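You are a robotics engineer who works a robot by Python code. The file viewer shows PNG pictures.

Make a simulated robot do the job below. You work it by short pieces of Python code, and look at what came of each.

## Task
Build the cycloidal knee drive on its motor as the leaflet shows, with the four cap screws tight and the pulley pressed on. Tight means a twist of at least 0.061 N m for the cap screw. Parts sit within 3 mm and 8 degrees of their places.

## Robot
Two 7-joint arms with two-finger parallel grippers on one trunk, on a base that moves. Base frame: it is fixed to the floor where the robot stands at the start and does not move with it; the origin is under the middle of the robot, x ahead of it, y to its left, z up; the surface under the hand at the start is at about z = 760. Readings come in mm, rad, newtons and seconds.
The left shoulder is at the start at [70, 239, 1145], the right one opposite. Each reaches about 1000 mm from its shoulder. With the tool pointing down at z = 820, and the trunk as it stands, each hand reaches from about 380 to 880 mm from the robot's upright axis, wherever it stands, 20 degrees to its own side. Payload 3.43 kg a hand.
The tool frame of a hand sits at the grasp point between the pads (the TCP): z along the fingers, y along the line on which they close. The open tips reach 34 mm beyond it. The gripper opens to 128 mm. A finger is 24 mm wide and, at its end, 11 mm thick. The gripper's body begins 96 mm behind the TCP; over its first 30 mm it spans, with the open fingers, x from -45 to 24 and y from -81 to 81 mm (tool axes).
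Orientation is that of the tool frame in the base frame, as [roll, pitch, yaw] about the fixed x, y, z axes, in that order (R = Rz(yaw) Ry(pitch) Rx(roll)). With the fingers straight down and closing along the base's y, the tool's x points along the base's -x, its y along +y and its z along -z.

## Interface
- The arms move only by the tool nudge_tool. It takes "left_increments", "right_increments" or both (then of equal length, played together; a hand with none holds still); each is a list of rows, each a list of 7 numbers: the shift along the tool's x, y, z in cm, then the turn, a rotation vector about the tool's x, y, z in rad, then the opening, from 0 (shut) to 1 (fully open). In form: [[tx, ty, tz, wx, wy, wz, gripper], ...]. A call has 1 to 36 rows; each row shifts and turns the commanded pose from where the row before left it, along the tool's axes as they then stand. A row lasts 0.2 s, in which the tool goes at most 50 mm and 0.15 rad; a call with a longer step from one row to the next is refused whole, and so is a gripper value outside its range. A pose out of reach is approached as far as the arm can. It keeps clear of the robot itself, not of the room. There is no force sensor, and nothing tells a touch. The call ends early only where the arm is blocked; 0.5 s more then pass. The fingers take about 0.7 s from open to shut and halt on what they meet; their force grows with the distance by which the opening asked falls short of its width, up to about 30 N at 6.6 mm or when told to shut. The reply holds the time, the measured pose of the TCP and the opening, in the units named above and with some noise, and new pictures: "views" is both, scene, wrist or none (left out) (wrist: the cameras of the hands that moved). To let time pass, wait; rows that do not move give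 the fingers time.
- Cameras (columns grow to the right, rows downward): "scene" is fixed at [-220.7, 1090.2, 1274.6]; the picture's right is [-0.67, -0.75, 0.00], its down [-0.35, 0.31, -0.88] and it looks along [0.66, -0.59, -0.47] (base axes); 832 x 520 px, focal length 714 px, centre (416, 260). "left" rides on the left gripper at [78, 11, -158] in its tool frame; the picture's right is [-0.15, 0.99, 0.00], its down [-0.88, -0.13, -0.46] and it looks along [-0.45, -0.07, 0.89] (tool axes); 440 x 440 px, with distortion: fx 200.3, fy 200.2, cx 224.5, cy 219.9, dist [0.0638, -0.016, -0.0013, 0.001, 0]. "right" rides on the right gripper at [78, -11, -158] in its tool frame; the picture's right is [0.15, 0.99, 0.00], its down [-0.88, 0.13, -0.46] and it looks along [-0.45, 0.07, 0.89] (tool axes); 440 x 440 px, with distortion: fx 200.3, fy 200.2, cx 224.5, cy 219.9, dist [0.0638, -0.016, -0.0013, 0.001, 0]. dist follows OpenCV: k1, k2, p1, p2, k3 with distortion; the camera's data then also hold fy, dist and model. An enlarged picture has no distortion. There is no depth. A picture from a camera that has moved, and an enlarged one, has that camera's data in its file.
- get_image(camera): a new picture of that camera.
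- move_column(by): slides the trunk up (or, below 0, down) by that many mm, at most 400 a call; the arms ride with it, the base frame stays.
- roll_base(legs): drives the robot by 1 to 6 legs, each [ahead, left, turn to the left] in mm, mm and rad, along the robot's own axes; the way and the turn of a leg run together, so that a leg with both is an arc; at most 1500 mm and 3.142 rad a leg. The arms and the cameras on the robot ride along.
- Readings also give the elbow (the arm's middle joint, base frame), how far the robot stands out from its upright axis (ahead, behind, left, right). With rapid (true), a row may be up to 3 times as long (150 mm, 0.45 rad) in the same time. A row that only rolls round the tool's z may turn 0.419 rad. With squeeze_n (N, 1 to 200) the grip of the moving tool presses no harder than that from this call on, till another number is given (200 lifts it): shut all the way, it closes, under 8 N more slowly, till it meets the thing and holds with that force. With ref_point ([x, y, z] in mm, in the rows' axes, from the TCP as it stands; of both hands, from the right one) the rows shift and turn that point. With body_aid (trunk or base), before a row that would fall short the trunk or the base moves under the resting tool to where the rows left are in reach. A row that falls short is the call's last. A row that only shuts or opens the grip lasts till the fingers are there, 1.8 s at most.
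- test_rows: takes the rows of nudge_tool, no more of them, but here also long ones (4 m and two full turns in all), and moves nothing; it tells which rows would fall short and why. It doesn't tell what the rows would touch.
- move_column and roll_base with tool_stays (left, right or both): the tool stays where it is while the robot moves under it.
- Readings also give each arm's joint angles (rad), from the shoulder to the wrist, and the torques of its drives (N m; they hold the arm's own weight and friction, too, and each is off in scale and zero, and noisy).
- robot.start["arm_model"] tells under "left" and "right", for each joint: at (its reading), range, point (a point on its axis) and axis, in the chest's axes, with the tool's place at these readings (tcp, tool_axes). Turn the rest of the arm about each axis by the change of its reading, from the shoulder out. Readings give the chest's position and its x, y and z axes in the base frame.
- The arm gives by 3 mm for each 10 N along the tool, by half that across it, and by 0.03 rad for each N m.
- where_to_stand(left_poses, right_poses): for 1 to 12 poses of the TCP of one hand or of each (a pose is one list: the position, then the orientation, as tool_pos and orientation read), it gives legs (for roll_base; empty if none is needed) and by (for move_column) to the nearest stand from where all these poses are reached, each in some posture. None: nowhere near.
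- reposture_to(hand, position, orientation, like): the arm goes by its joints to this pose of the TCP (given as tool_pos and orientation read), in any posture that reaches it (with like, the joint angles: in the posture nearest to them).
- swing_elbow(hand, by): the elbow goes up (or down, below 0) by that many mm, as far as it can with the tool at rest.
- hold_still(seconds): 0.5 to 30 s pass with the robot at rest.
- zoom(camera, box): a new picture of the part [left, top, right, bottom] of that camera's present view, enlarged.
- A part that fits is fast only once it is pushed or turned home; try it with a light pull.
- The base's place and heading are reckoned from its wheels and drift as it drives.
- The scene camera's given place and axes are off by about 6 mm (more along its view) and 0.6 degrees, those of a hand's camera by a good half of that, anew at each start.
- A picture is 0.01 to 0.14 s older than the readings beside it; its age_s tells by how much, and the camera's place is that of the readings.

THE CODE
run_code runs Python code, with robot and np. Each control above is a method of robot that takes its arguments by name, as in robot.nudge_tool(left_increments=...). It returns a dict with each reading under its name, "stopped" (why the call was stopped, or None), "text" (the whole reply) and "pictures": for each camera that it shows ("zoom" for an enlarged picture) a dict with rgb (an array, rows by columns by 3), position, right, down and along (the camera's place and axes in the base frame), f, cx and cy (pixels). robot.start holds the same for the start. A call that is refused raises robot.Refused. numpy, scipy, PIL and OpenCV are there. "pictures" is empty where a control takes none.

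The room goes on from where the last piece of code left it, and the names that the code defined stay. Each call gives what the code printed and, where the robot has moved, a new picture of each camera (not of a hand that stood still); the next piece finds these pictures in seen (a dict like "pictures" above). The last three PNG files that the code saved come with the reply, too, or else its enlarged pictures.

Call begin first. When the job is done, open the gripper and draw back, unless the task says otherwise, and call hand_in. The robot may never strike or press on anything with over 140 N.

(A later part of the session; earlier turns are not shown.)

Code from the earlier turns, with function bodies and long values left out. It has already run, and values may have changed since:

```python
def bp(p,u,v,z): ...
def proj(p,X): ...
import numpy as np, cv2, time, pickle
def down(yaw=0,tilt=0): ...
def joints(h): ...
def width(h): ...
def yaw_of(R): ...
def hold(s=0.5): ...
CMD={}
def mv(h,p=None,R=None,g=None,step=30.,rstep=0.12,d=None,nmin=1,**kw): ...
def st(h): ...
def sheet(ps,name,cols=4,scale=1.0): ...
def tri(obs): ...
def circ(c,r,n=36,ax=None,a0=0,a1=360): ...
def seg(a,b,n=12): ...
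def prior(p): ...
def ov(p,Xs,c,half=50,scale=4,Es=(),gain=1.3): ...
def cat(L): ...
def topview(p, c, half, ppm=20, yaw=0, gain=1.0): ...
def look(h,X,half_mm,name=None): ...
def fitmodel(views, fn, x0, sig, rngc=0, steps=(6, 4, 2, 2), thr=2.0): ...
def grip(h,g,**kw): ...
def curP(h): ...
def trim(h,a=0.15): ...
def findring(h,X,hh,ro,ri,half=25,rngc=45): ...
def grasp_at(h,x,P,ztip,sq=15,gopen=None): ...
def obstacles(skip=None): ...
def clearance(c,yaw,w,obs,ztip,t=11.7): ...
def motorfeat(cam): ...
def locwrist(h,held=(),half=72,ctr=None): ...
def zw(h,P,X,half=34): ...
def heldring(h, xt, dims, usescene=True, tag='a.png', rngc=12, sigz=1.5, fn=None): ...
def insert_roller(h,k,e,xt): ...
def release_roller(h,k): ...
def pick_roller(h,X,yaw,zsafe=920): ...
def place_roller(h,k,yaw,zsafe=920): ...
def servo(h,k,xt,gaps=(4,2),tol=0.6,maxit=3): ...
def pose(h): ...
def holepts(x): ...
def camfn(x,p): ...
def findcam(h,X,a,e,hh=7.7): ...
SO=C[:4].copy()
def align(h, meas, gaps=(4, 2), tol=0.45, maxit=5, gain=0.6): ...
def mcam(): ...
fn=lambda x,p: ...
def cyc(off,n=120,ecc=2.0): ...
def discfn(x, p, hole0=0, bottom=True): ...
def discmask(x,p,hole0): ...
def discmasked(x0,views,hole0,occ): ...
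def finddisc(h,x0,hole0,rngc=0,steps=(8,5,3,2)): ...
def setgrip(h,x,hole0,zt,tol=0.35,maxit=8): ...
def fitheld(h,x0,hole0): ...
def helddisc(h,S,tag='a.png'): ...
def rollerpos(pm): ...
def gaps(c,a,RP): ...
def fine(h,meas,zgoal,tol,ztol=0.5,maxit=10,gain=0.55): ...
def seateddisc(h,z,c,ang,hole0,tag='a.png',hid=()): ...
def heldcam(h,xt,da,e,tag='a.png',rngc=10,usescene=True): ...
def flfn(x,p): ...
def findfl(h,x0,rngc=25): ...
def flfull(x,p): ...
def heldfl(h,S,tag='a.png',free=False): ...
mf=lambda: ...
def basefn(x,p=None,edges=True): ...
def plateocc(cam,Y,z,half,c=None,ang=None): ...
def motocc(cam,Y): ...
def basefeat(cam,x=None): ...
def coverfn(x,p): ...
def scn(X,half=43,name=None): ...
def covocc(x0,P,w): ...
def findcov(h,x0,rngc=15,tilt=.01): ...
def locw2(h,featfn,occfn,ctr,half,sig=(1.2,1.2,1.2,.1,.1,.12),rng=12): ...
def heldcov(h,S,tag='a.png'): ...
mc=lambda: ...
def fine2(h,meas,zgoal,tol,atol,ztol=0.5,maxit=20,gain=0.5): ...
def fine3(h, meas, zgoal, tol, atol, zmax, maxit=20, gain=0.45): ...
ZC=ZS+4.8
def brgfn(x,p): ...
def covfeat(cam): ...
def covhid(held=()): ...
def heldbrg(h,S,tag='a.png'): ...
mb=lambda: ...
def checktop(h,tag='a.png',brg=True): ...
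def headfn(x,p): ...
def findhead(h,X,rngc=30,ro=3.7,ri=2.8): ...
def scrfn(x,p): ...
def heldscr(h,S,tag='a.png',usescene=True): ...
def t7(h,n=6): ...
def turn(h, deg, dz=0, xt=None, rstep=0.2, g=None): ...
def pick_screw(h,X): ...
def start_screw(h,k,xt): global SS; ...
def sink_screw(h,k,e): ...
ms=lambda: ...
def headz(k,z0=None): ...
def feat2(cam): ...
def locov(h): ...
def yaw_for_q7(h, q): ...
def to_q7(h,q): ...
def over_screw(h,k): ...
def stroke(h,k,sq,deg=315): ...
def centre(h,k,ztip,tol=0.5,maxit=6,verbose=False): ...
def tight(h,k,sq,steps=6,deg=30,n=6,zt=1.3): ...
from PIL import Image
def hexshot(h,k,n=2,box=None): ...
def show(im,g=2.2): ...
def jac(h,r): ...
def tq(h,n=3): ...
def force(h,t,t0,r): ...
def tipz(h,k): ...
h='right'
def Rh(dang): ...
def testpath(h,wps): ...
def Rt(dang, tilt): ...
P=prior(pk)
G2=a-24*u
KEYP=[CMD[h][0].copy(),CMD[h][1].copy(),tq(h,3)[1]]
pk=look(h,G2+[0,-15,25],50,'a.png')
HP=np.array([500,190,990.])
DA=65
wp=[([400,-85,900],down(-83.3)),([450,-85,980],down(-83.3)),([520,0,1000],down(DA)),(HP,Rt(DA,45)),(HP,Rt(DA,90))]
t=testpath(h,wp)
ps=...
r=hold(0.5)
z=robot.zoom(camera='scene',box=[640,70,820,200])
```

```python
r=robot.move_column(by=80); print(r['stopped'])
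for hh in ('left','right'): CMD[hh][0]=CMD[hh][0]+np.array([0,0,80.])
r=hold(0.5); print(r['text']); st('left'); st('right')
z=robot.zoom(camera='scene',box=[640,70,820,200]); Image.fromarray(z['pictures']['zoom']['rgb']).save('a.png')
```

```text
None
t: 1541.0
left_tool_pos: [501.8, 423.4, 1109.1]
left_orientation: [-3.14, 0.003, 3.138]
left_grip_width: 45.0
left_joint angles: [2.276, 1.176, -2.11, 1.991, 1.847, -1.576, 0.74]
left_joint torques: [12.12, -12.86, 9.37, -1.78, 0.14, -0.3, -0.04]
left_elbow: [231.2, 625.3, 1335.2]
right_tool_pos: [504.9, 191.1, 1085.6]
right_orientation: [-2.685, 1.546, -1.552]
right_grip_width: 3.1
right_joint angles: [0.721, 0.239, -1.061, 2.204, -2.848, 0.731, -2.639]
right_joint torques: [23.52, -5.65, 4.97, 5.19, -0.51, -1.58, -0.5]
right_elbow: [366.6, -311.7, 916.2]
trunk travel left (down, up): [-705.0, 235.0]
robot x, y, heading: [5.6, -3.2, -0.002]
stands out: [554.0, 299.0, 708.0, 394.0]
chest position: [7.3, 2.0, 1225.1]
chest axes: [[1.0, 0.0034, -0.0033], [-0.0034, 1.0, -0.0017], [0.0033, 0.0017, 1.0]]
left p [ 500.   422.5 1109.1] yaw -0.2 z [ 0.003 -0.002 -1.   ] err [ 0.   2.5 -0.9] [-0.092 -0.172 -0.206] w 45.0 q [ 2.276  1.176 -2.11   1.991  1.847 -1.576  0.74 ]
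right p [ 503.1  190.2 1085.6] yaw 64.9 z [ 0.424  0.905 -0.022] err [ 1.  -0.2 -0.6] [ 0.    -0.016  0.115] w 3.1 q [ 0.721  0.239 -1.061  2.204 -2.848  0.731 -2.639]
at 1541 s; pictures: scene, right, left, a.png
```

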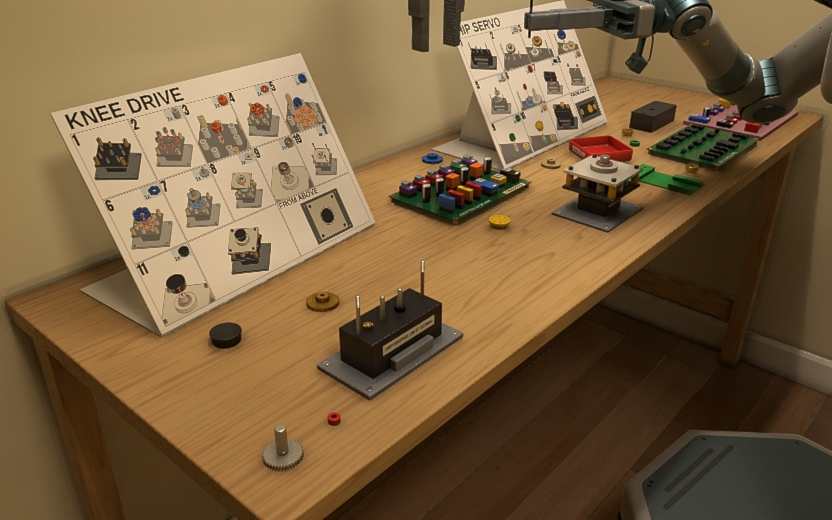

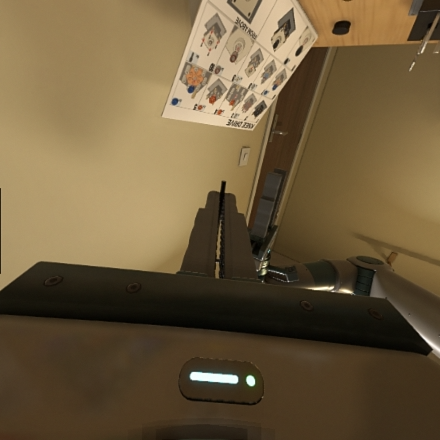

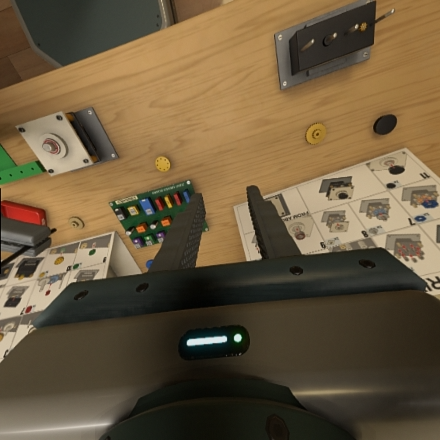

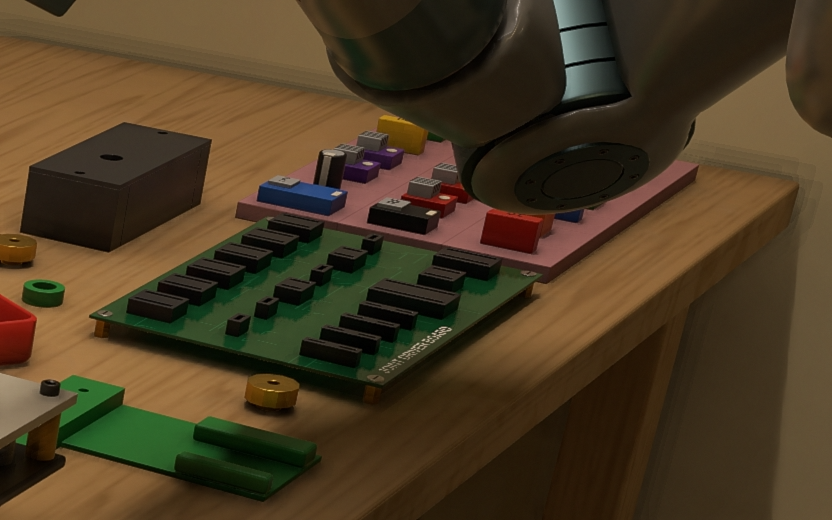

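```python
pr,Rr=curP('right'); 
KC=pr+Rr@[-68.6,0,28]; KS=pr+Rr@[-68.6,34.3,28]; KT=pr+Rr@[24,0,28]; print(KC,KS,KT)
h='left'
wp=[([500,400,1215],down(0)),([510,330,1215],down(-80)),([511,260,1215],down(-160)),([KC[0],KC[1],1215],down(-205))]
t=testpath(h,wp); print(t)
if 'every row' in t[1]:
    for p,R in wp:
        mv(h,p,R,step=25,rstep=0.12,g=0.3); st(h); print(hold(0.5)['left_elbow'])
    pk=look(h,KC,50); 
    im=Image.fromarray(pk['rgb']).resize((880,880),Image.BICUBIC); im.save('a.png'); print(proj(pk,[KC,KS,KT])*2)
```

```text
[ 514.475  217.34  1153.854] [ 483.424  231.908 1153.483] [ 514.503  215.045 1061.283]
([2, 6, 10, 12], 'every row is in reach')
left p [ 498.8  399.5 1215.3] yaw -0.1 z [ 0.003 -0.003 -1.   ] err [-1.2 -0.5  0.3] [-0.149 -0.172 -0.091] w 38.0 q [ 2.396  1.082 -2.012  1.892  2.011 -1.74   0.759]
[237.2, 603.0, 1382.4]
left p [ 510.5  330.1 1213.3] yaw -80.2 z [-0.    -0.002 -1.   ] err [ 0.5  0.1 -1.7] [-0.119  0.014 -0.248] w 38.0 q [ 2.25   0.972 -1.833  1.918  2.023 -1.73  -0.471]
[285.2, 575.6, 1382.5]
left p [ 512.2  260.4 1214.7] yaw -160.1 z [-0.001 -0.001 -1.   ] err [ 1.2  0.4 -0.3] [-0.051  0.042 -0.118] w 38.0 q [ 2.103  0.852 -1.637  1.943  2.019 -1.751 -1.679]
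[338.7, 541.0, 1377.1]
left p [ 514.3  214.6 1217.2] yaw 155.0 z [-0.001 -0.001 -1.   ] err [-0.175 -2.74   2.2  ] [-0.083  0.039 -0.038] w 38.0 q [ 2.019  0.759 -1.524  1.93   2.005 -1.778 -2.356]
[373.3, 513.6, 1373.8]
[[426.701 443.009]
 [466.967 709.396]
 [440.194 233.394]]
at 1553 s; pictures: scene, left, a.png
```

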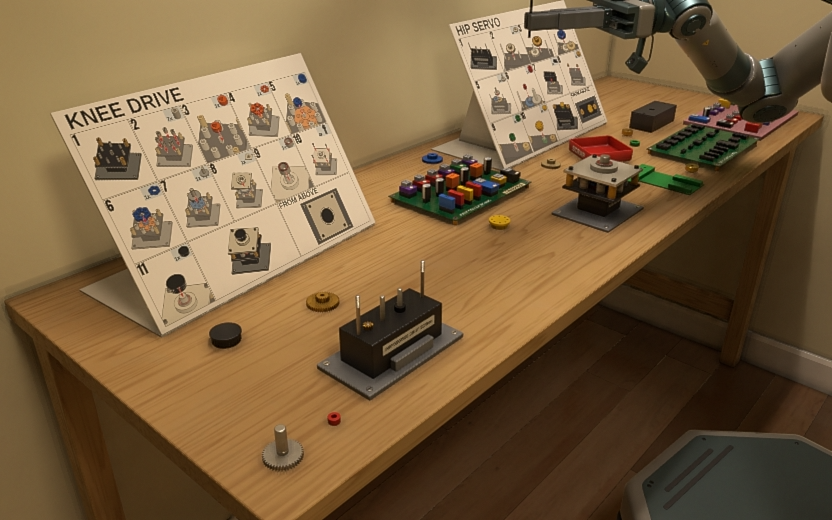

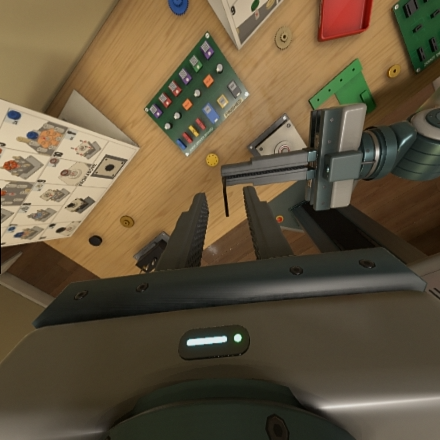

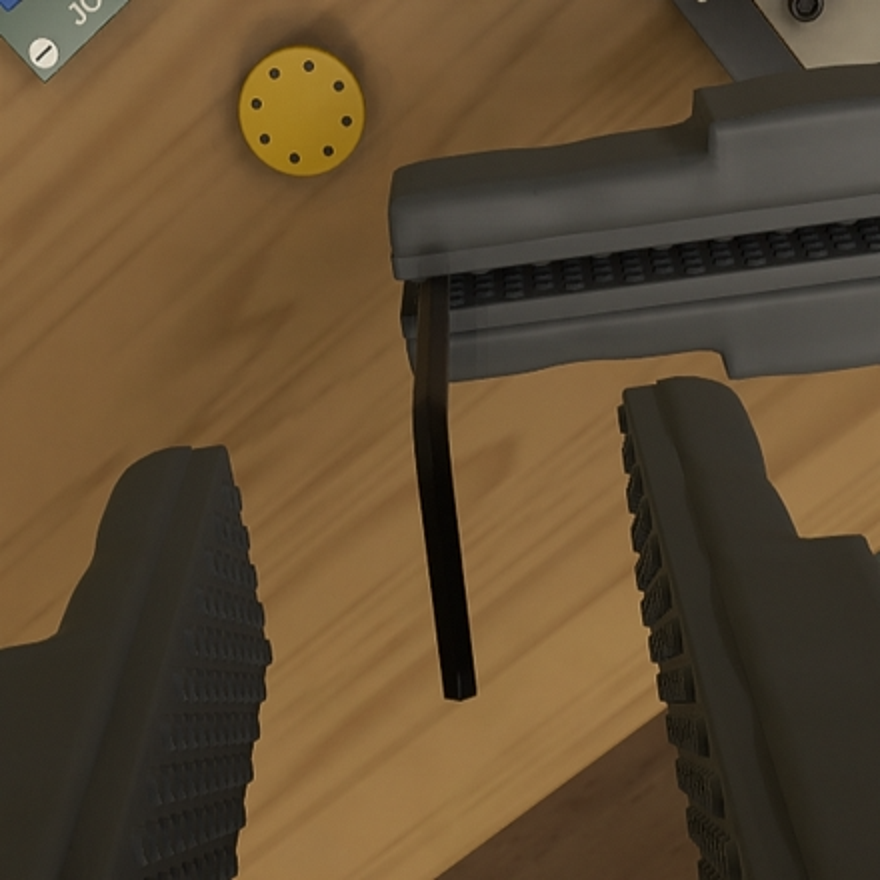

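```python
pk1=pk
print(bp(pk,460/2,697/2,1153.5), bp(pk,433/2,450/2,1155), bp(pk,434/2,283/2,1097))
pL=CMD[h][0].copy(); RL=CMD[h][1].copy()
mv(h,pL+RL@[10,-90,0],g=0.8,step=20); hold(0.5)
pk2=look(h,KC-[0,0,30],50); Image.fromarray(pk2['rgb']).resize((880,880),Image.BICUBIC).save('a.png'); print(proj(pk2,[KC,KS,KT])*2)
```

```text
[ 485.298  231.701 1153.5  ] [ 513.725  216.979 1155.   ] [ 516.625  214.847 1097.   ]
[[538.343 521.43 ]
 [526.474 823.259]
 [319.244 296.435]]
at 1555 s; pictures: scene, left, a.png
```

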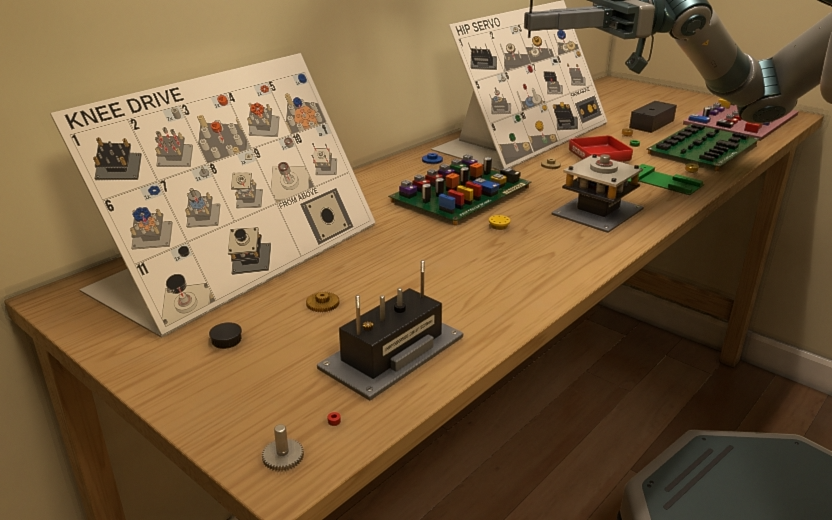

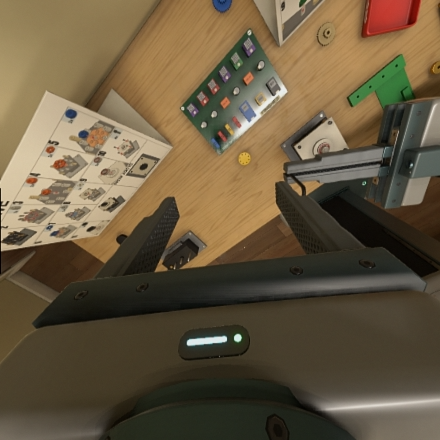

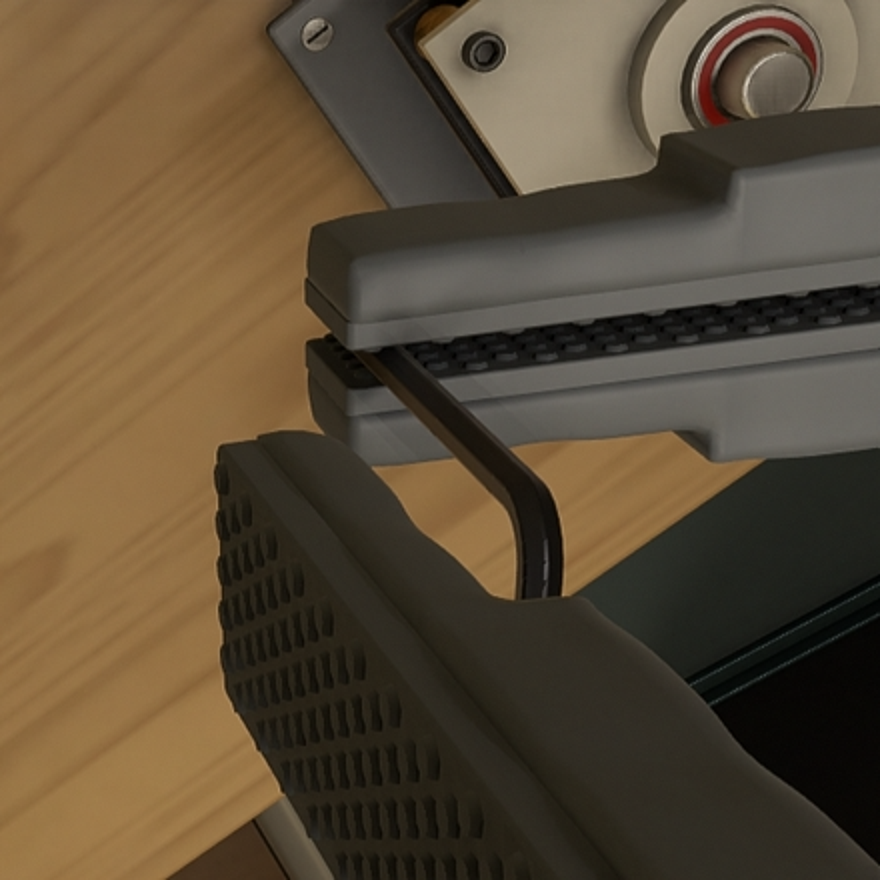

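```python
KC=np.array([515.8,216.8,1154.0])
zl=Rr[:,0]; xl=-Rr[:,1]; RLk=np.stack([xl,np.cross(zl,xl),zl],1); print(RLk.round(3), yaw_of(RLk))
mv(h,KC-RLk[:,2]*61,RLk,g=20/128,step=20); hold(0.4)
mv(h,KC-RLk[:,2]*14,step=8); hold(0.6); st(h)
pk=look(h,KC-[0,0,10],35); Image.fromarray(pk['rgb']).resize((880,880),Image.BICUBIC).save('a.png')
P=prior(pk); print(proj(pk,[P[0]+P[1]@np.array(v) for v in ([0,0,14],[-34.3,0,14],[0,0,70])])*2)
```

```text
[[ 0.905 -0.425  0.   ]
 [-0.425 -0.905 -0.025]
 [ 0.011  0.022 -1.   ]] 154.85191043314234
Traceback (most recent call last):
  File "code136", line 3, in <module>
    mv(h,KC-RLk[:,2]*61,RLk,g=20/128,step=20); hold(0.4)
                                               ~~~~^^^^^
Refused: 0.4 is not a number from 0.5 to 30
at 1557 s; pictures: scene, left
```

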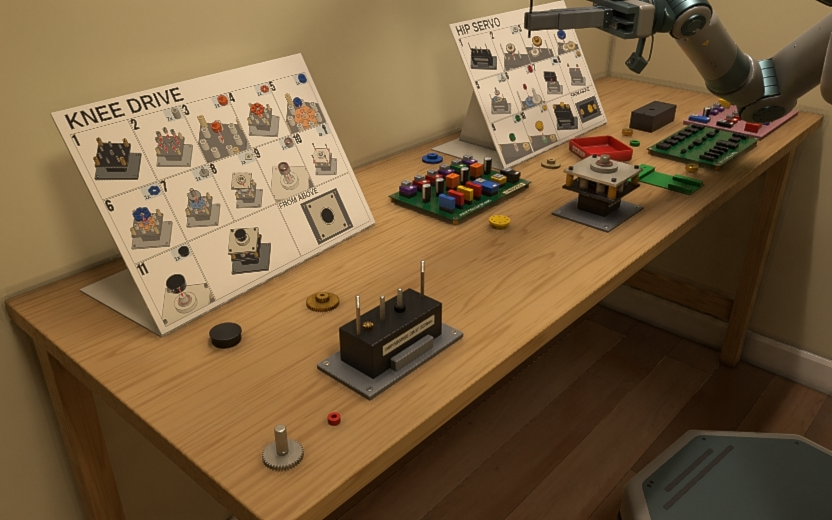

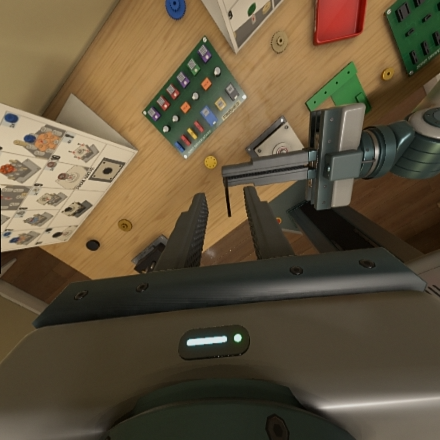

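```python
hold(0.5)
mv(h,KC-RLk[:,2]*14,step=8); hold(0.6); st(h)
pk=look(h,KC-[0,0,10],35); Image.fromarray(pk['rgb']).resize((880,880),Image.BICUBIC).save('a.png')
P=prior(pk); print(proj(pk,[P[0]+P[1]@np.array(v) for v in ([0,0,14],[-34.3,0,14],[0,0,70])])*2)
```

```text
left p [ 515.7  215.6 1167.9] yaw 154.6 z [-0.    -0.028 -1.   ] err [-0.096 -1.547 -0.096] [-0.199  0.018 -0.25 ] w 19.9 q [ 1.963  0.794 -1.567  1.993  1.948 -1.686 -2.36 ]
[[444.569 489.337]
 [502.069 855.727]
 [442.977 260.701]]
at 1560 s; pictures: scene, left, a.png
```

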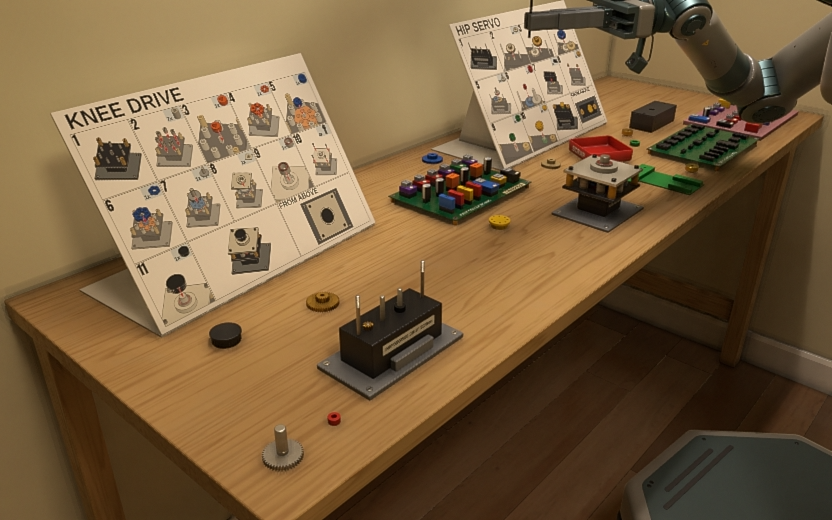

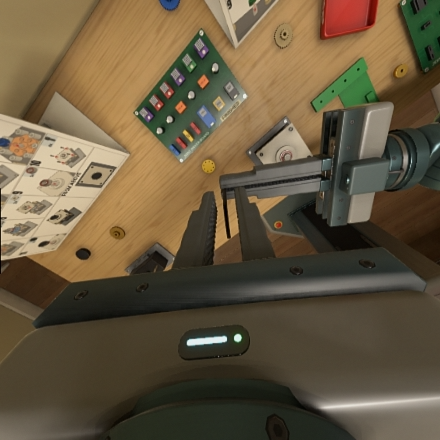

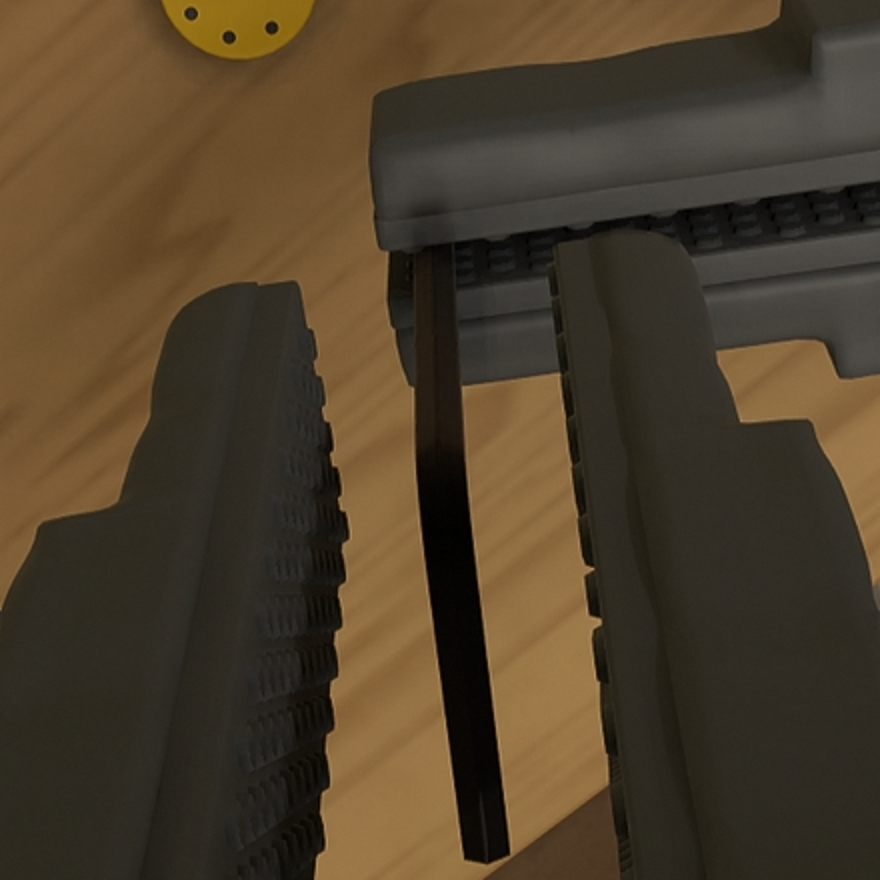

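```python
grip('left',0.0,squeeze_n=30); hold(0.8); print(width('left'))
HO=dict(L=[CMD['left'][0].copy(),CMD['left'][1].copy()],R=[CMD['right'][0].copy(),CMD['right'][1].copy()],qR=joints('right'),qL=joints('left'))
pk=look(h,KC-[0,0,10],35); Image.fromarray(pk['rgb']).resize((880,880),Image.BICUBIC).save('a.png')
if 1.5<width('left')<5:
    grip('right',20/128); hold(0.6); print(width('left'),width('right'))
    pk=look(h,KC-[0,0,10],35); Image.fromarray(pk['rgb']).resize((880,880),Image.BICUBIC).save('b.png')
```

```text
3.3
3.3 20.2
at 1563 s; pictures: scene, right, left, a.png, b.png
```

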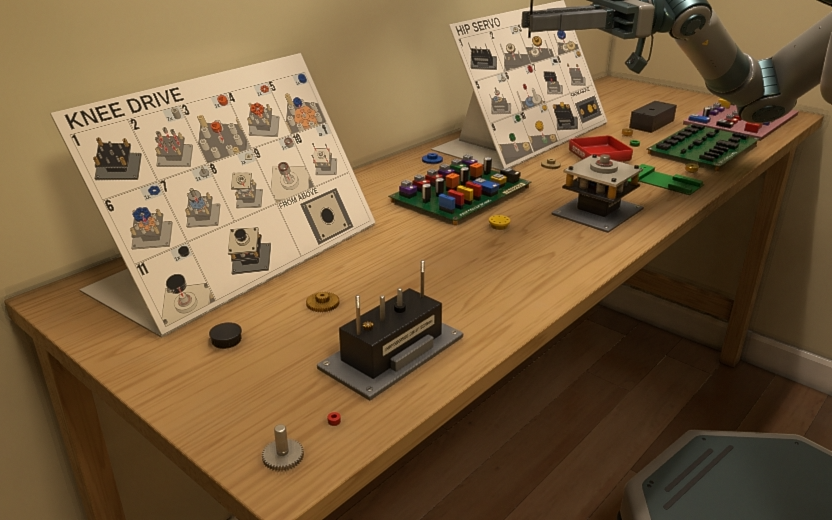

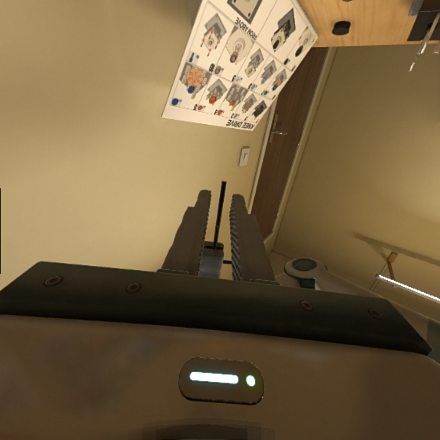

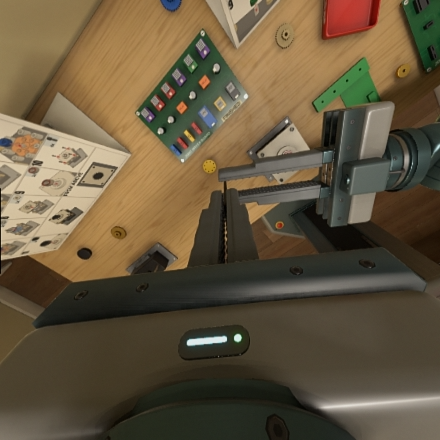

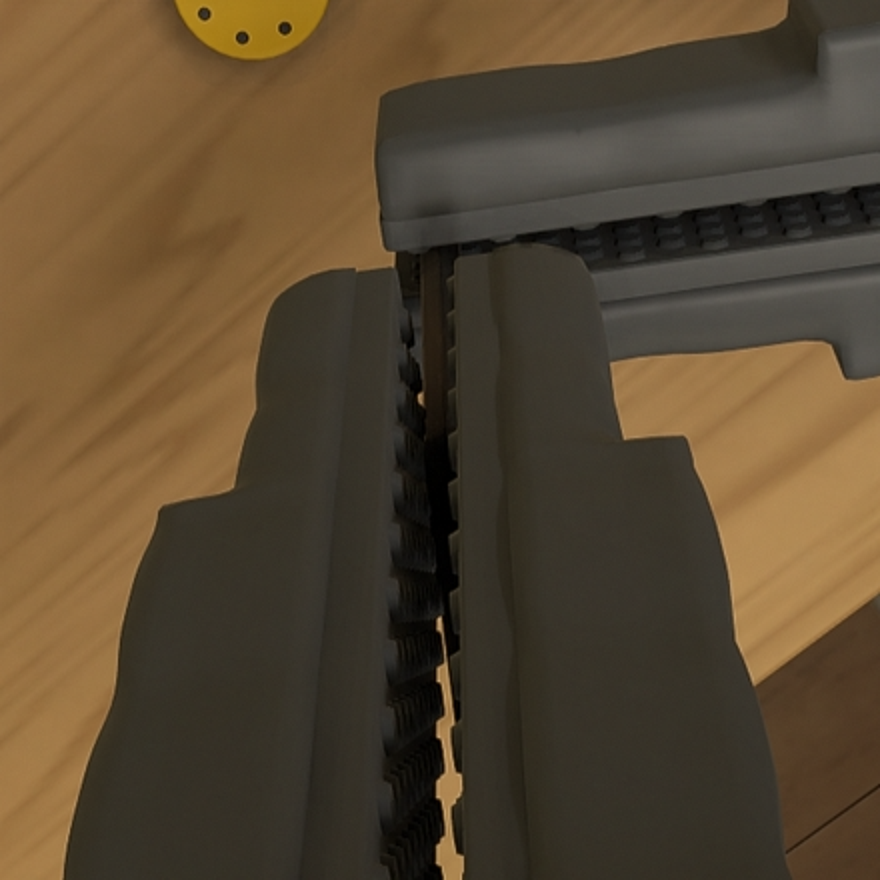

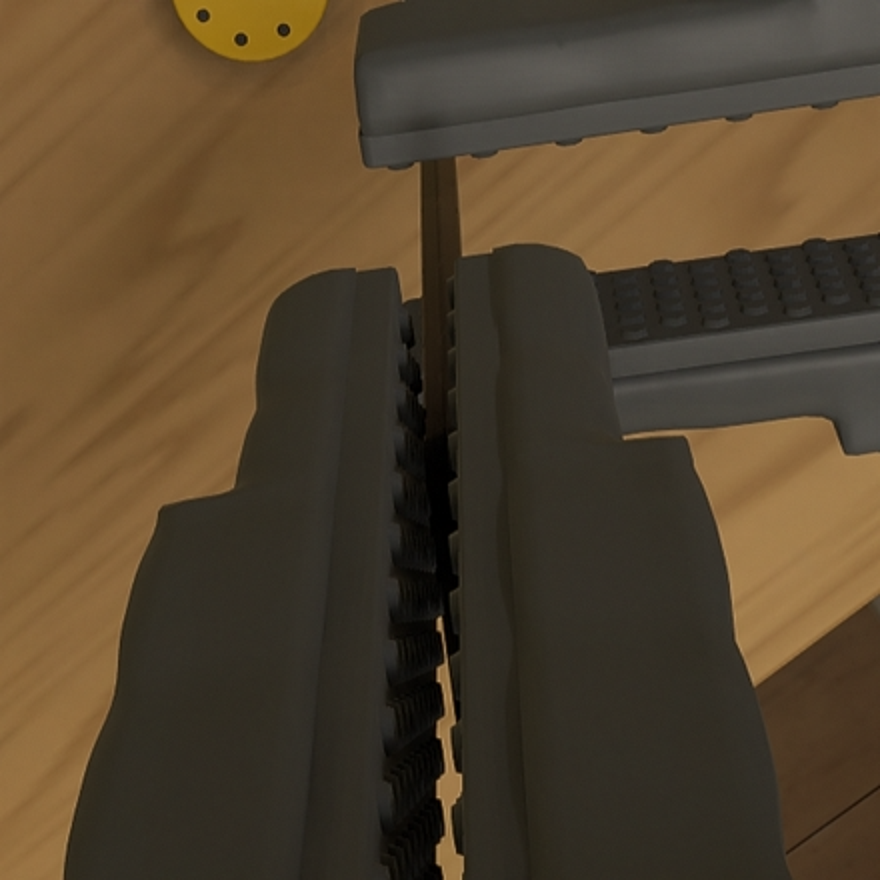

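```python
mv('left',d=Rr[:,2]*40,step=10)
t=testpath('left',[([500,420,1168],down(-150))]); print(t)
mv('left',[500,420,1168],down(-150),step=25); st('left')
h='right'
p0=CMD[h][0].copy()
for tl in (80,70,60,45,20,0):
    mv(h,p0,Rt(DA,tl),rstep=0.08); r=hold(0.5); print(tl,r['right_elbow'],r['right_joint angles'])
    if r['right_elbow'][2]<890: break
```

```text
([3], 'every row is in reach')
left p [ 501.   418.1 1166.3] yaw -150.1 z [ 0.006 -0.002 -1.   ] err [ 1.  -1.9 -1.7] [-0.114 -0.33  -0.092] w 3.3 q [ 2.033  1.176 -1.646  1.936  1.861 -1.827 -1.836]
80 [399.3, -310.8, 948.2] [0.827, 0.232, -1.08, 2.227, -2.738, 0.918, -2.602]
70 [429.6, -299.7, 992.2] [0.955, 0.211, -1.098, 2.225, -2.595, 1.107, -2.562]
60 [459.2, -285.1, 1036.9] [1.077, 0.178, -1.112, 2.189, -2.433, 1.269, -2.531]
45 [484.5, -255.6, 1093.7] [1.232, 0.112, -1.126, 2.082, -2.192, 1.456, -2.512]
20 [500.5, -197.2, 1182.5] [1.44, -0.023, -1.199, 1.794, -1.834, 1.676, -2.546]
0 [491.6, -143.5, 1256.7] [1.618, -0.148, -1.374, 1.491, -1.546, 1.765, -2.625]
at 1578 s; pictures: scene, right, left
```

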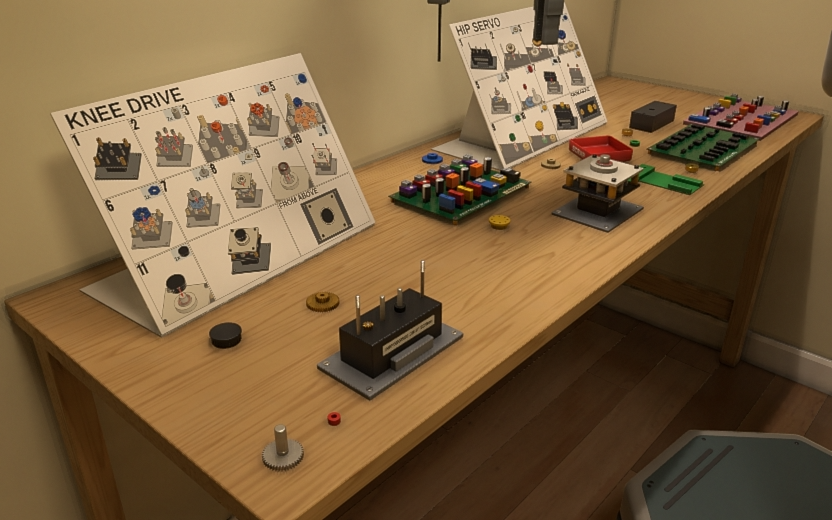

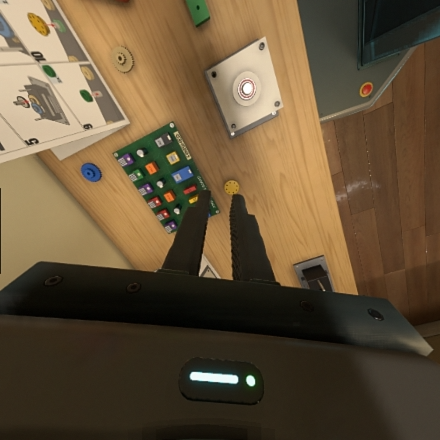

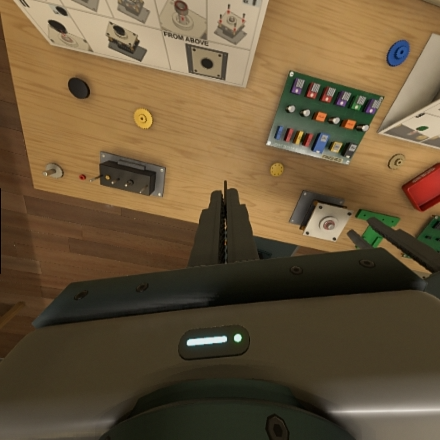

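```python
wp=[([520,-50,1086],down(20)),([520,-330,1070],down(0))]
print(testpath('right',wp))
for p,R in wp: mv('right',p,R,step=30); print(hold(0.5)['right_elbow'])
h='left'
wp=[([480,300,1100],down(-60)),([SO[1][0],SO[1][1],1020],down(-30)),([SO[1][0],SO[1][1],977],down(-30))]
t=testpath(h,wp); print(t)
if 'every row' in t[1]:
    for p,R in wp:
        mv(h,p,R,step=20); st(h); print(hold(0.5)['left_elbow'])
    P,pm,q,d=locov(h); print(P[0],P[1].round(4),q)
    pk=look(h,np.array([SO[1][0],SO[1][1],858]),15); Image.fromarray(pk['rgb']).resize((880,880),Image.BICUBIC).save('a.png')
    ps=scn(np.array([SO[1][0],SO[1][1],880]),name='b.png')
```

```text
([3, 6], 'every row is in reach')
[481.2, -380.7, 1263.6]
[319.8, -594.0, 1239.0]
([4, 7, 8], 'every row is in reach')
left p [ 480.2  301.2 1100.3] yaw -60.4 z [ 0.007 -0.001 -1.   ] err [0.2 1.2 0.3] [-0.04  -0.392 -0.366] w 3.3 q [ 2.004  1.026 -1.773  2.168  1.84  -1.583  0.065]
[300.7, 589.4, 1322.4]
left p [ 388.3  129.2 1019.5] yaw -30.2 z [-0.    -0.003 -1.   ] err [ 0.079  1.844 -0.5  ] [-0.157  0.025 -0.229] w 3.3 q [ 1.895  0.602 -1.827  2.449  1.689 -1.321  1.265]
[429.3, 457.9, 1336.6]
left p [388.9 128.3 976.8] yaw -30.2 z [-0.002 -0.002 -1.   ] err [ 0.679  0.944 -0.2  ] [-0.1    0.124 -0.229] w 3.3 q [ 1.819  0.585 -1.899  2.45   1.555 -1.288  1.302]
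[437.4, 451.2, 1308.5]
[390.123 126.024 976.344] [[-0.865  0.502 -0.002]
 [ 0.502  0.865  0.001]
 [ 0.002  0.    -1.   ]] (112, 0.24, 0.85)
at 1594 s; pictures: scene, right, left, a.png, b.png
```

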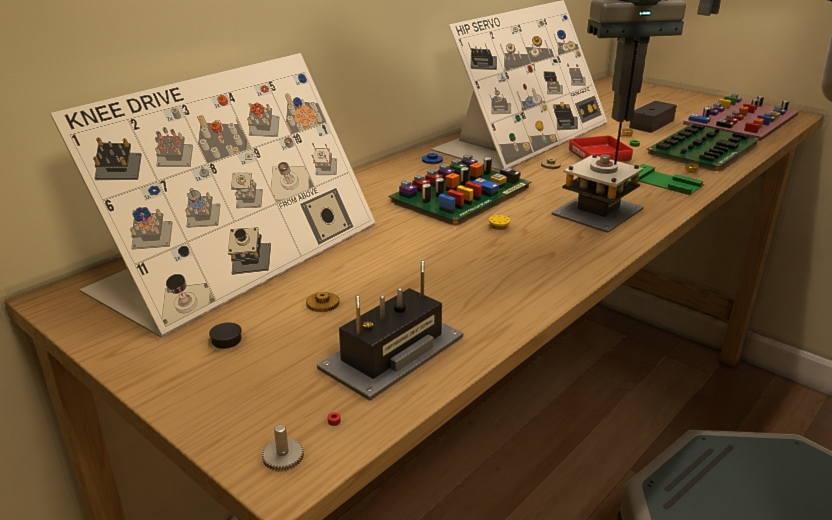

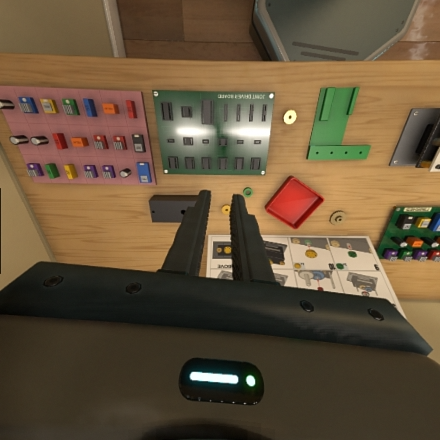

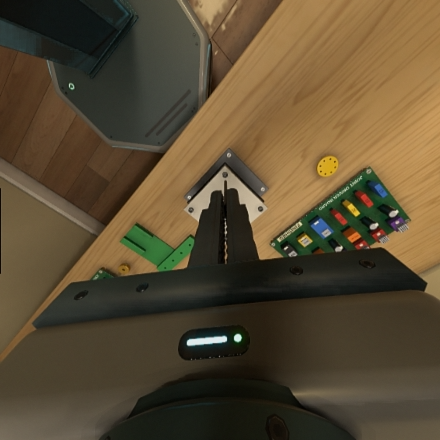

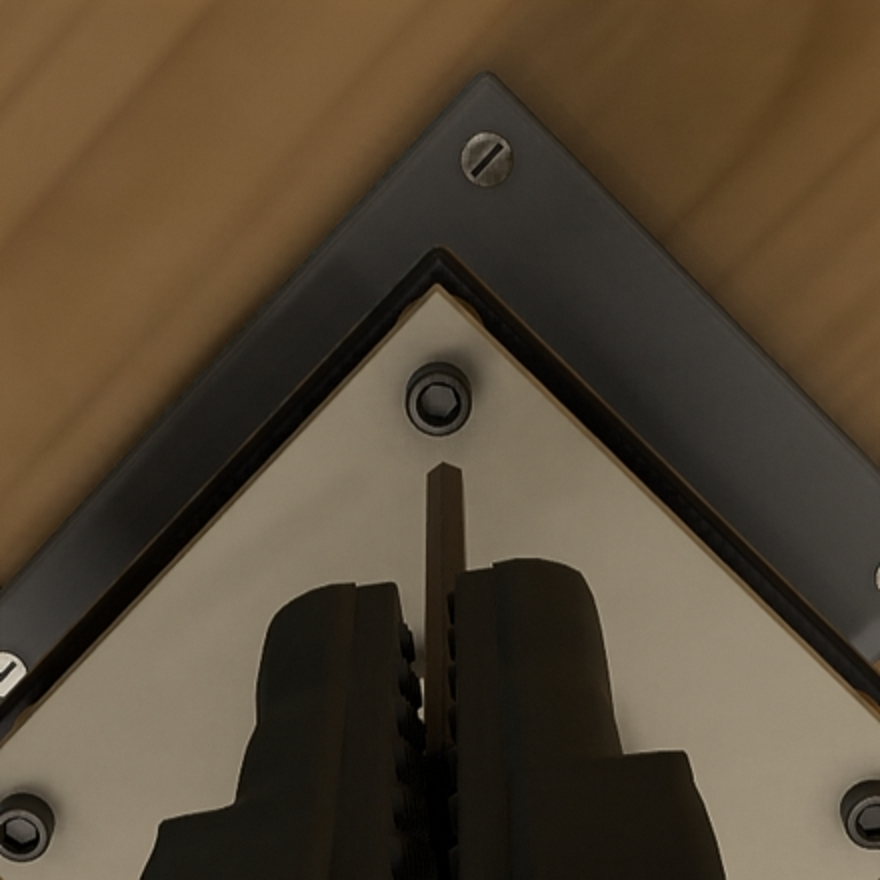

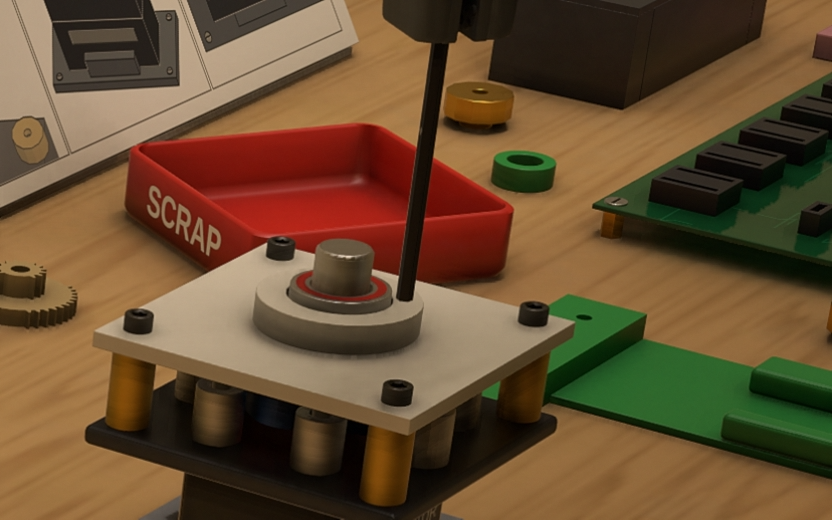

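```python
def hexpts(c,R,ang,af=4.0):
    r=af/np.sqrt(3); a=np.radians(ang+60*np.arange(6)); return np.array(c)+ (np.stack([r*np.cos(a),r*np.sin(a),0*a],1))@R.T
def keyfn(P):
    def fn(x,p):
        K=P[0]+P[1]@x[:3]; ax=P[1]@np.array([x[3],x[4],1.0]); V=hexpts(K,P[1],0)
        o=np.array(p['position']); v=K-o; w=np.cross(v,ax); w/=np.linalg.norm(w); s=(V-K)@w; i0,i1=np.argmin(s),np.argmax(s)
        Lg=30 if p.get('kind')!='scene' else 65
        L=[seg(V[i]-ax*1.5,V[i]-ax*Lg,10) for i in (i0,i1)]
        for i in range(6):
            a,b=V[i],V[(i+1)%6]; m=(a+b)/2
            if (m-K)@(o-K)/np.linalg.norm(m-K)/np.linalg.norm(np.cross(o-K,ax))>0.3: L.append(seg(a+(b-a)*.2,a+(b-a)*.8,4))
        return cat(L)
    return fn
def meas_key(h,x0,P=None):
    if P is None: P,pm,q,d=locov(h)
    K=P[0]+P[1]@np.array(x0[:3]); pw=zw(h,P,K,15); ps=scn(K+[0,0,15])
    fn=keyfn(P); x,q,Es=fitmodel([pw,ps],fn,x0,[2,2,2,.03,.03],steps=(6,4,2,2))
    return x,q,P,pw,ps,fn
pw=zw(h,P,np.array([SO[1][0],SO[1][1],858]),15)
X,res=tri([(pw,443/2,461/2),(ps,404.5,299)]); print(X,res,P[1].T@(X-P[0]))
k0=P[1].T@(X-P[0])-[2.3,0,0]
x,q,P,pw,ps2,fn=meas_key(h,[*k0,0,0]); print(x,q)
K=P[0]+P[1]@x[:3]
ims=[ov(pw,[fn(x,pw)[0]],K,36,6,gain=1.5),ov(ps2,[fn(x,ps2)[0]],K,36,6,gain=1.5)]
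sheet(ims,'s.png')
```

```text
[387.527 129.307 870.125] [1.19, 1.19] [  3.643   1.512 106.228]
[  2.278   2.286 106.235   0.01    0.003] (43, 0.27, 0.81)
at 1594 s; pictures: s.png
```

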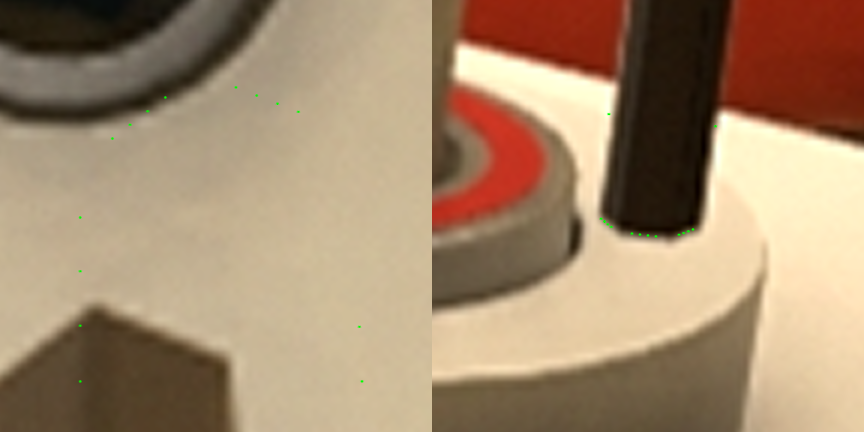

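```python
x,q,P,pw,ps2,fn=meas_key(h,[-1.0,-0.5,106.2,0,0]); print(x,q)
x,q,P,pw,ps2,fn=meas_key(h,list(x)); print(x,q)
K=P[0]+P[1]@x[:3]; print(K,P[0],pw['f'])
ims=[ov(pw,[fn(x,pw)[0]],K,36,6,gain=1.5),ov(ps2,[fn(x,ps2)[0]],K,36,6,gain=1.5)]
c=np.array([SO[1][0],SO[1][1],ZC+5]); ims.append(ov(pw,[circ(c,4,24)[0],c[None]],c,36,6,gain=1.5))
ims.append(Image.fromarray(topview(pw,c,5.4,ppm=40,gain=2.2)) if isinstance(ims[0],Image.Image) else topview(pw,c,5.4,ppm=40,gain=2.2))
sheet(ims,'s.png')
```

```text
[ -1.636   0.154 107.786   0.012   0.002] (57, 0.3, 0.84)
[ -2.237   0.067 109.913   0.039   0.006] (53, 0.32, 0.81)
[390.867 125.341 868.463] [389.104 126.181 978.382] 2939.5
at 1594 s; pictures: s.png
```

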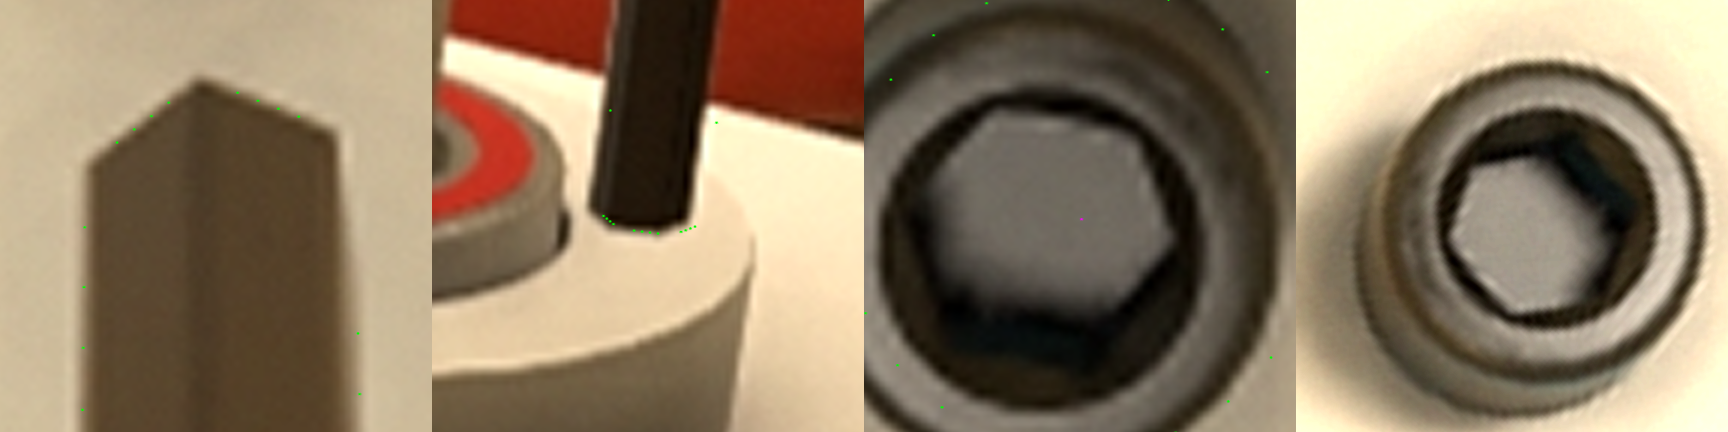

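```python
from scipy.ndimage import map_coordinates, gaussian_filter
def gray(p): return np.log(np.asarray(p['rgb'],float).mean(2)+12)
def edgeshift(p,X,N,rng,sig=1.2,wts=None):
    # X: 3-D points on a dark-inside outline, N: 3-D outward normals; returns the best pixel shift
    g=gaussian_filter(gray(p),sig); gy,gx=np.gradient(g)
    uv=proj(p,X); n=proj(p,X+0.1*N)-uv; n/=np.linalg.norm(n,axis=1)[:,None]
    def score(S):
        Q=uv[None]+S[:,None]; c=[Q[...,1],Q[...,0]]
        v=map_coordinates(gx,c,order=1)*n[:,0]+map_coordinates(gy,c,order=1)*n[:,1]
        return (np.tanh(v/0.25)*(1 if wts is None else wts)).mean(1)
    rx,ry=(rng,rng) if np.isscalar(rng) else rng
    S=np.array([(a,b) for a in np.arange(-rx,rx+.1,1) for b in np.arange(-ry,ry+.1,1)],float); s=score(S); b=S[np.argmax(s)]
    S=b+np.array([(a,c) for a in np.arange(-1,1.01,.125) for c in (np.arange(-1,1.01,.125) if ry>0 else [0])]); s=score(S); b=S[np.argmax(s)]
    return b,float(s.max()),uv+b
def headmodel(p,k,keyhide=True):
    c=np.array([SO[k][0],SO[k][1],ZC]); o=np.array(p['position']); a0=np.arctan2(o[1]-c[1],o[0]-c[0]); X=[];N=[]
    for a in np.radians(np.arange(-175,180,10)):
        n=np.array([np.cos(a0+a),np.sin(a0+a),0]); d=abs(np.degrees(a))
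        if d<88: X.append(c+4*n+[0,0,0.15]); N.append(n)
        elif d<140: X.append(c+4*n+[0,0,4.5]); N.append(n)
        if d<115: X.append(c+2.7*n+[0,0,5]); N.append(n)
    return np.array(X),np.array(N)
def keymodel(p,K,R,l0,l1,tip=True):
    ax=R[:,2]; V=hexpts(K,R,0); o=np.array(p['position']); v=K-o; w=np.cross(v,ax); w/=np.linalg.norm(w); s=(V-K)@w; X=[];N=[]
    for i,sg in ((np.argmin(s),-1),(np.argmax(s),1)):
        for l in np.linspace(l0,l1,8): X.append(V[i]-ax*l); N.append(sg*w)
    if tip:
        for i in range(6):
            a,b=V[i],V[(i+1)%6]; n=((a+b)/2-K)/2
            if n@(o-K)/np.linalg.norm(np.cross(o-K,ax))>0.3:
                for t in np.linspace(.15,.85,6): X.append(a+(b-a)*t); N.append(n)
    return np.array(X),np.array(N)
def hexangle(p,k,sh):
    c=np.array([SO[k][0],SO[k][1],ZC+3.0]); q=dict(p); q['cx']=p['cx']+sh[0]; q['cy']=p['cy']+sh[1]
    im=topview(q,c,5.4,ppm=40).astype(float).mean(2); g=gaussian_filter(np.log(im+10),3); gy,gx=np.gradient(g)
    n=im.shape[0]; A,B=np.meshgrid(np.arange(n)+.5-n/2,np.arange(n)+.5-n/2); m=np.hypot(A,B)<2.25*40
    th=np.arctan2(-gx,-gy); w=(gx**2+gy**2)*m; z=(w*np.exp(6j*th)).sum()/w.sum()
    return (np.degrees(np.angle(z))/6+30+30)%60-30,abs(z),topview(q,c,5.4,ppm=40,gain=2.2)
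KS_=dict(K=np.array([-1.5,0.1,106.5]))
def keyerr(h,k,show=None,fit_tip=True,ang=False,w0=None):
    hold(0.5); P=curP(h); K=P[0]+P[1]@KS_['K']; c=np.array([SO[k][0],SO[k][1],ZC+5])
    pw=zw(h,P,(K+c)/2,15); ps=scn(c+[0,0,20])
    X,N=headmodel(pw,k); sh,q1,uv1=edgeshift(pw,X,N,40)
    if fit_tip: X,N=keymodel(pw,K,P[1],2,25); sk,q2,uv2=edgeshift(pw,X,N,20); KS_['sk']=sk
    else: sk=KS_['sk']; q2=0; uv2=proj(pw,keymodel(pw,K,P[1],2,25)[0])+sk
    X,N=keymodel(ps,K,P[1],9,22,False); ss,q3,uv3=edgeshift(ps,X,N,(16,0),sig=0.8)
    def J(p,Y): return np.stack([(proj(p,Y+e)-proj(p,Y-e))[0]/2 for e in np.eye(3)],1)
    # D: true shift of the whole hand from its reading; the head's picture moves by -D, the key's by its own slip
    Jw=J(pw,c); Js=J(ps,K+[0,0,15]); t=(proj(ps,K+[0,0,25])-proj(ps,K+[0,0,5]))[0]; t/=np.linalg.norm(t); nn=np.array([-t[1],t[0]])
    A=np.vstack([Jw/1.0,(nn@Js)[None]/0.5,[[0,0,1/3.]]]); b=np.r_[(sk-sh)/1.0,(nn@ss)/0.5,0]
    D=np.linalg.lstsq(A,b,rcond=None)[0]; e=K+D-c
    out=dict(e=e,D=D,q=np.round([q1,q2,q3],2),sk=sk,sh=sh,pw=pw,ps=ps,P=P)
    if ang: out['ang'],out['qa'],out['top']=hexangle(pw,k,sh)
    if show:
        def dr(p,uvs,cc,half,sc,gain):
            u,v=proj(p,cc)[0]; u=int(np.clip(u,half,p['rgb'].shape[1]-half));v=int(np.clip(v,half,p['rgb'].shape[0]-half))
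            im=cv2.resize(np.clip(p['rgb'][v-half:v+half,u-half:u+half]*gain,0,255).astype(np.uint8),None,fx=sc,fy=sc,interpolation=cv2.INTER_CUBIC)
            for a,b_ in uvs: cv2.circle(im,(int((a-u+half+.5)*sc),int((b_-v+half+.5)*sc)),1,(0,255,0),-1)
            return im
        ims=[dr(pw,np.vstack([uv1,uv2]),(K+c)/2,108,2,1.7),dr(ps,uv3,c+[0,0,10],72,3,1.6)]+([out['top']] if ang else [])
        out['im']=np.hstack(ims); Image.fromarray(out['im']).save(show)
    return out
mv(h,R=down(-90),rstep=0.14); mv(h,[SO[1][0]-1,SO[1][1],972],down(-141),rstep=0.14); st(h)
o=keyerr(h,1,'a.png',ang=True); print({k:o[k] for k in ('e','D','q','sk','sh','ang','qa')})
```

```text
left p [388.7 125.6 973. ] yaw -141.3 z [ 0.003  0.002 -1.   ] err [ 1.479 -1.756  1.   ] [ 0.09  -0.148 -0.268] w 3.3 q [ 1.822  0.574 -1.902  2.452  1.552 -1.288 -0.623]
{'e': array([-0.9  , -1.569, 19.433]), 'D': array([ 0.277,  0.295, -1.415]), 'q': array([0.57, 0.5 , 0.61]), 'sk': array([ 0.375, -2.875]), 'sh': array([1.5 , 4.75]), 'ang': np.float64(-17.38144382759036), 'qa': np.float64(0.4363876928813116)}
at 1598 s; pictures: scene, left, a.png
```

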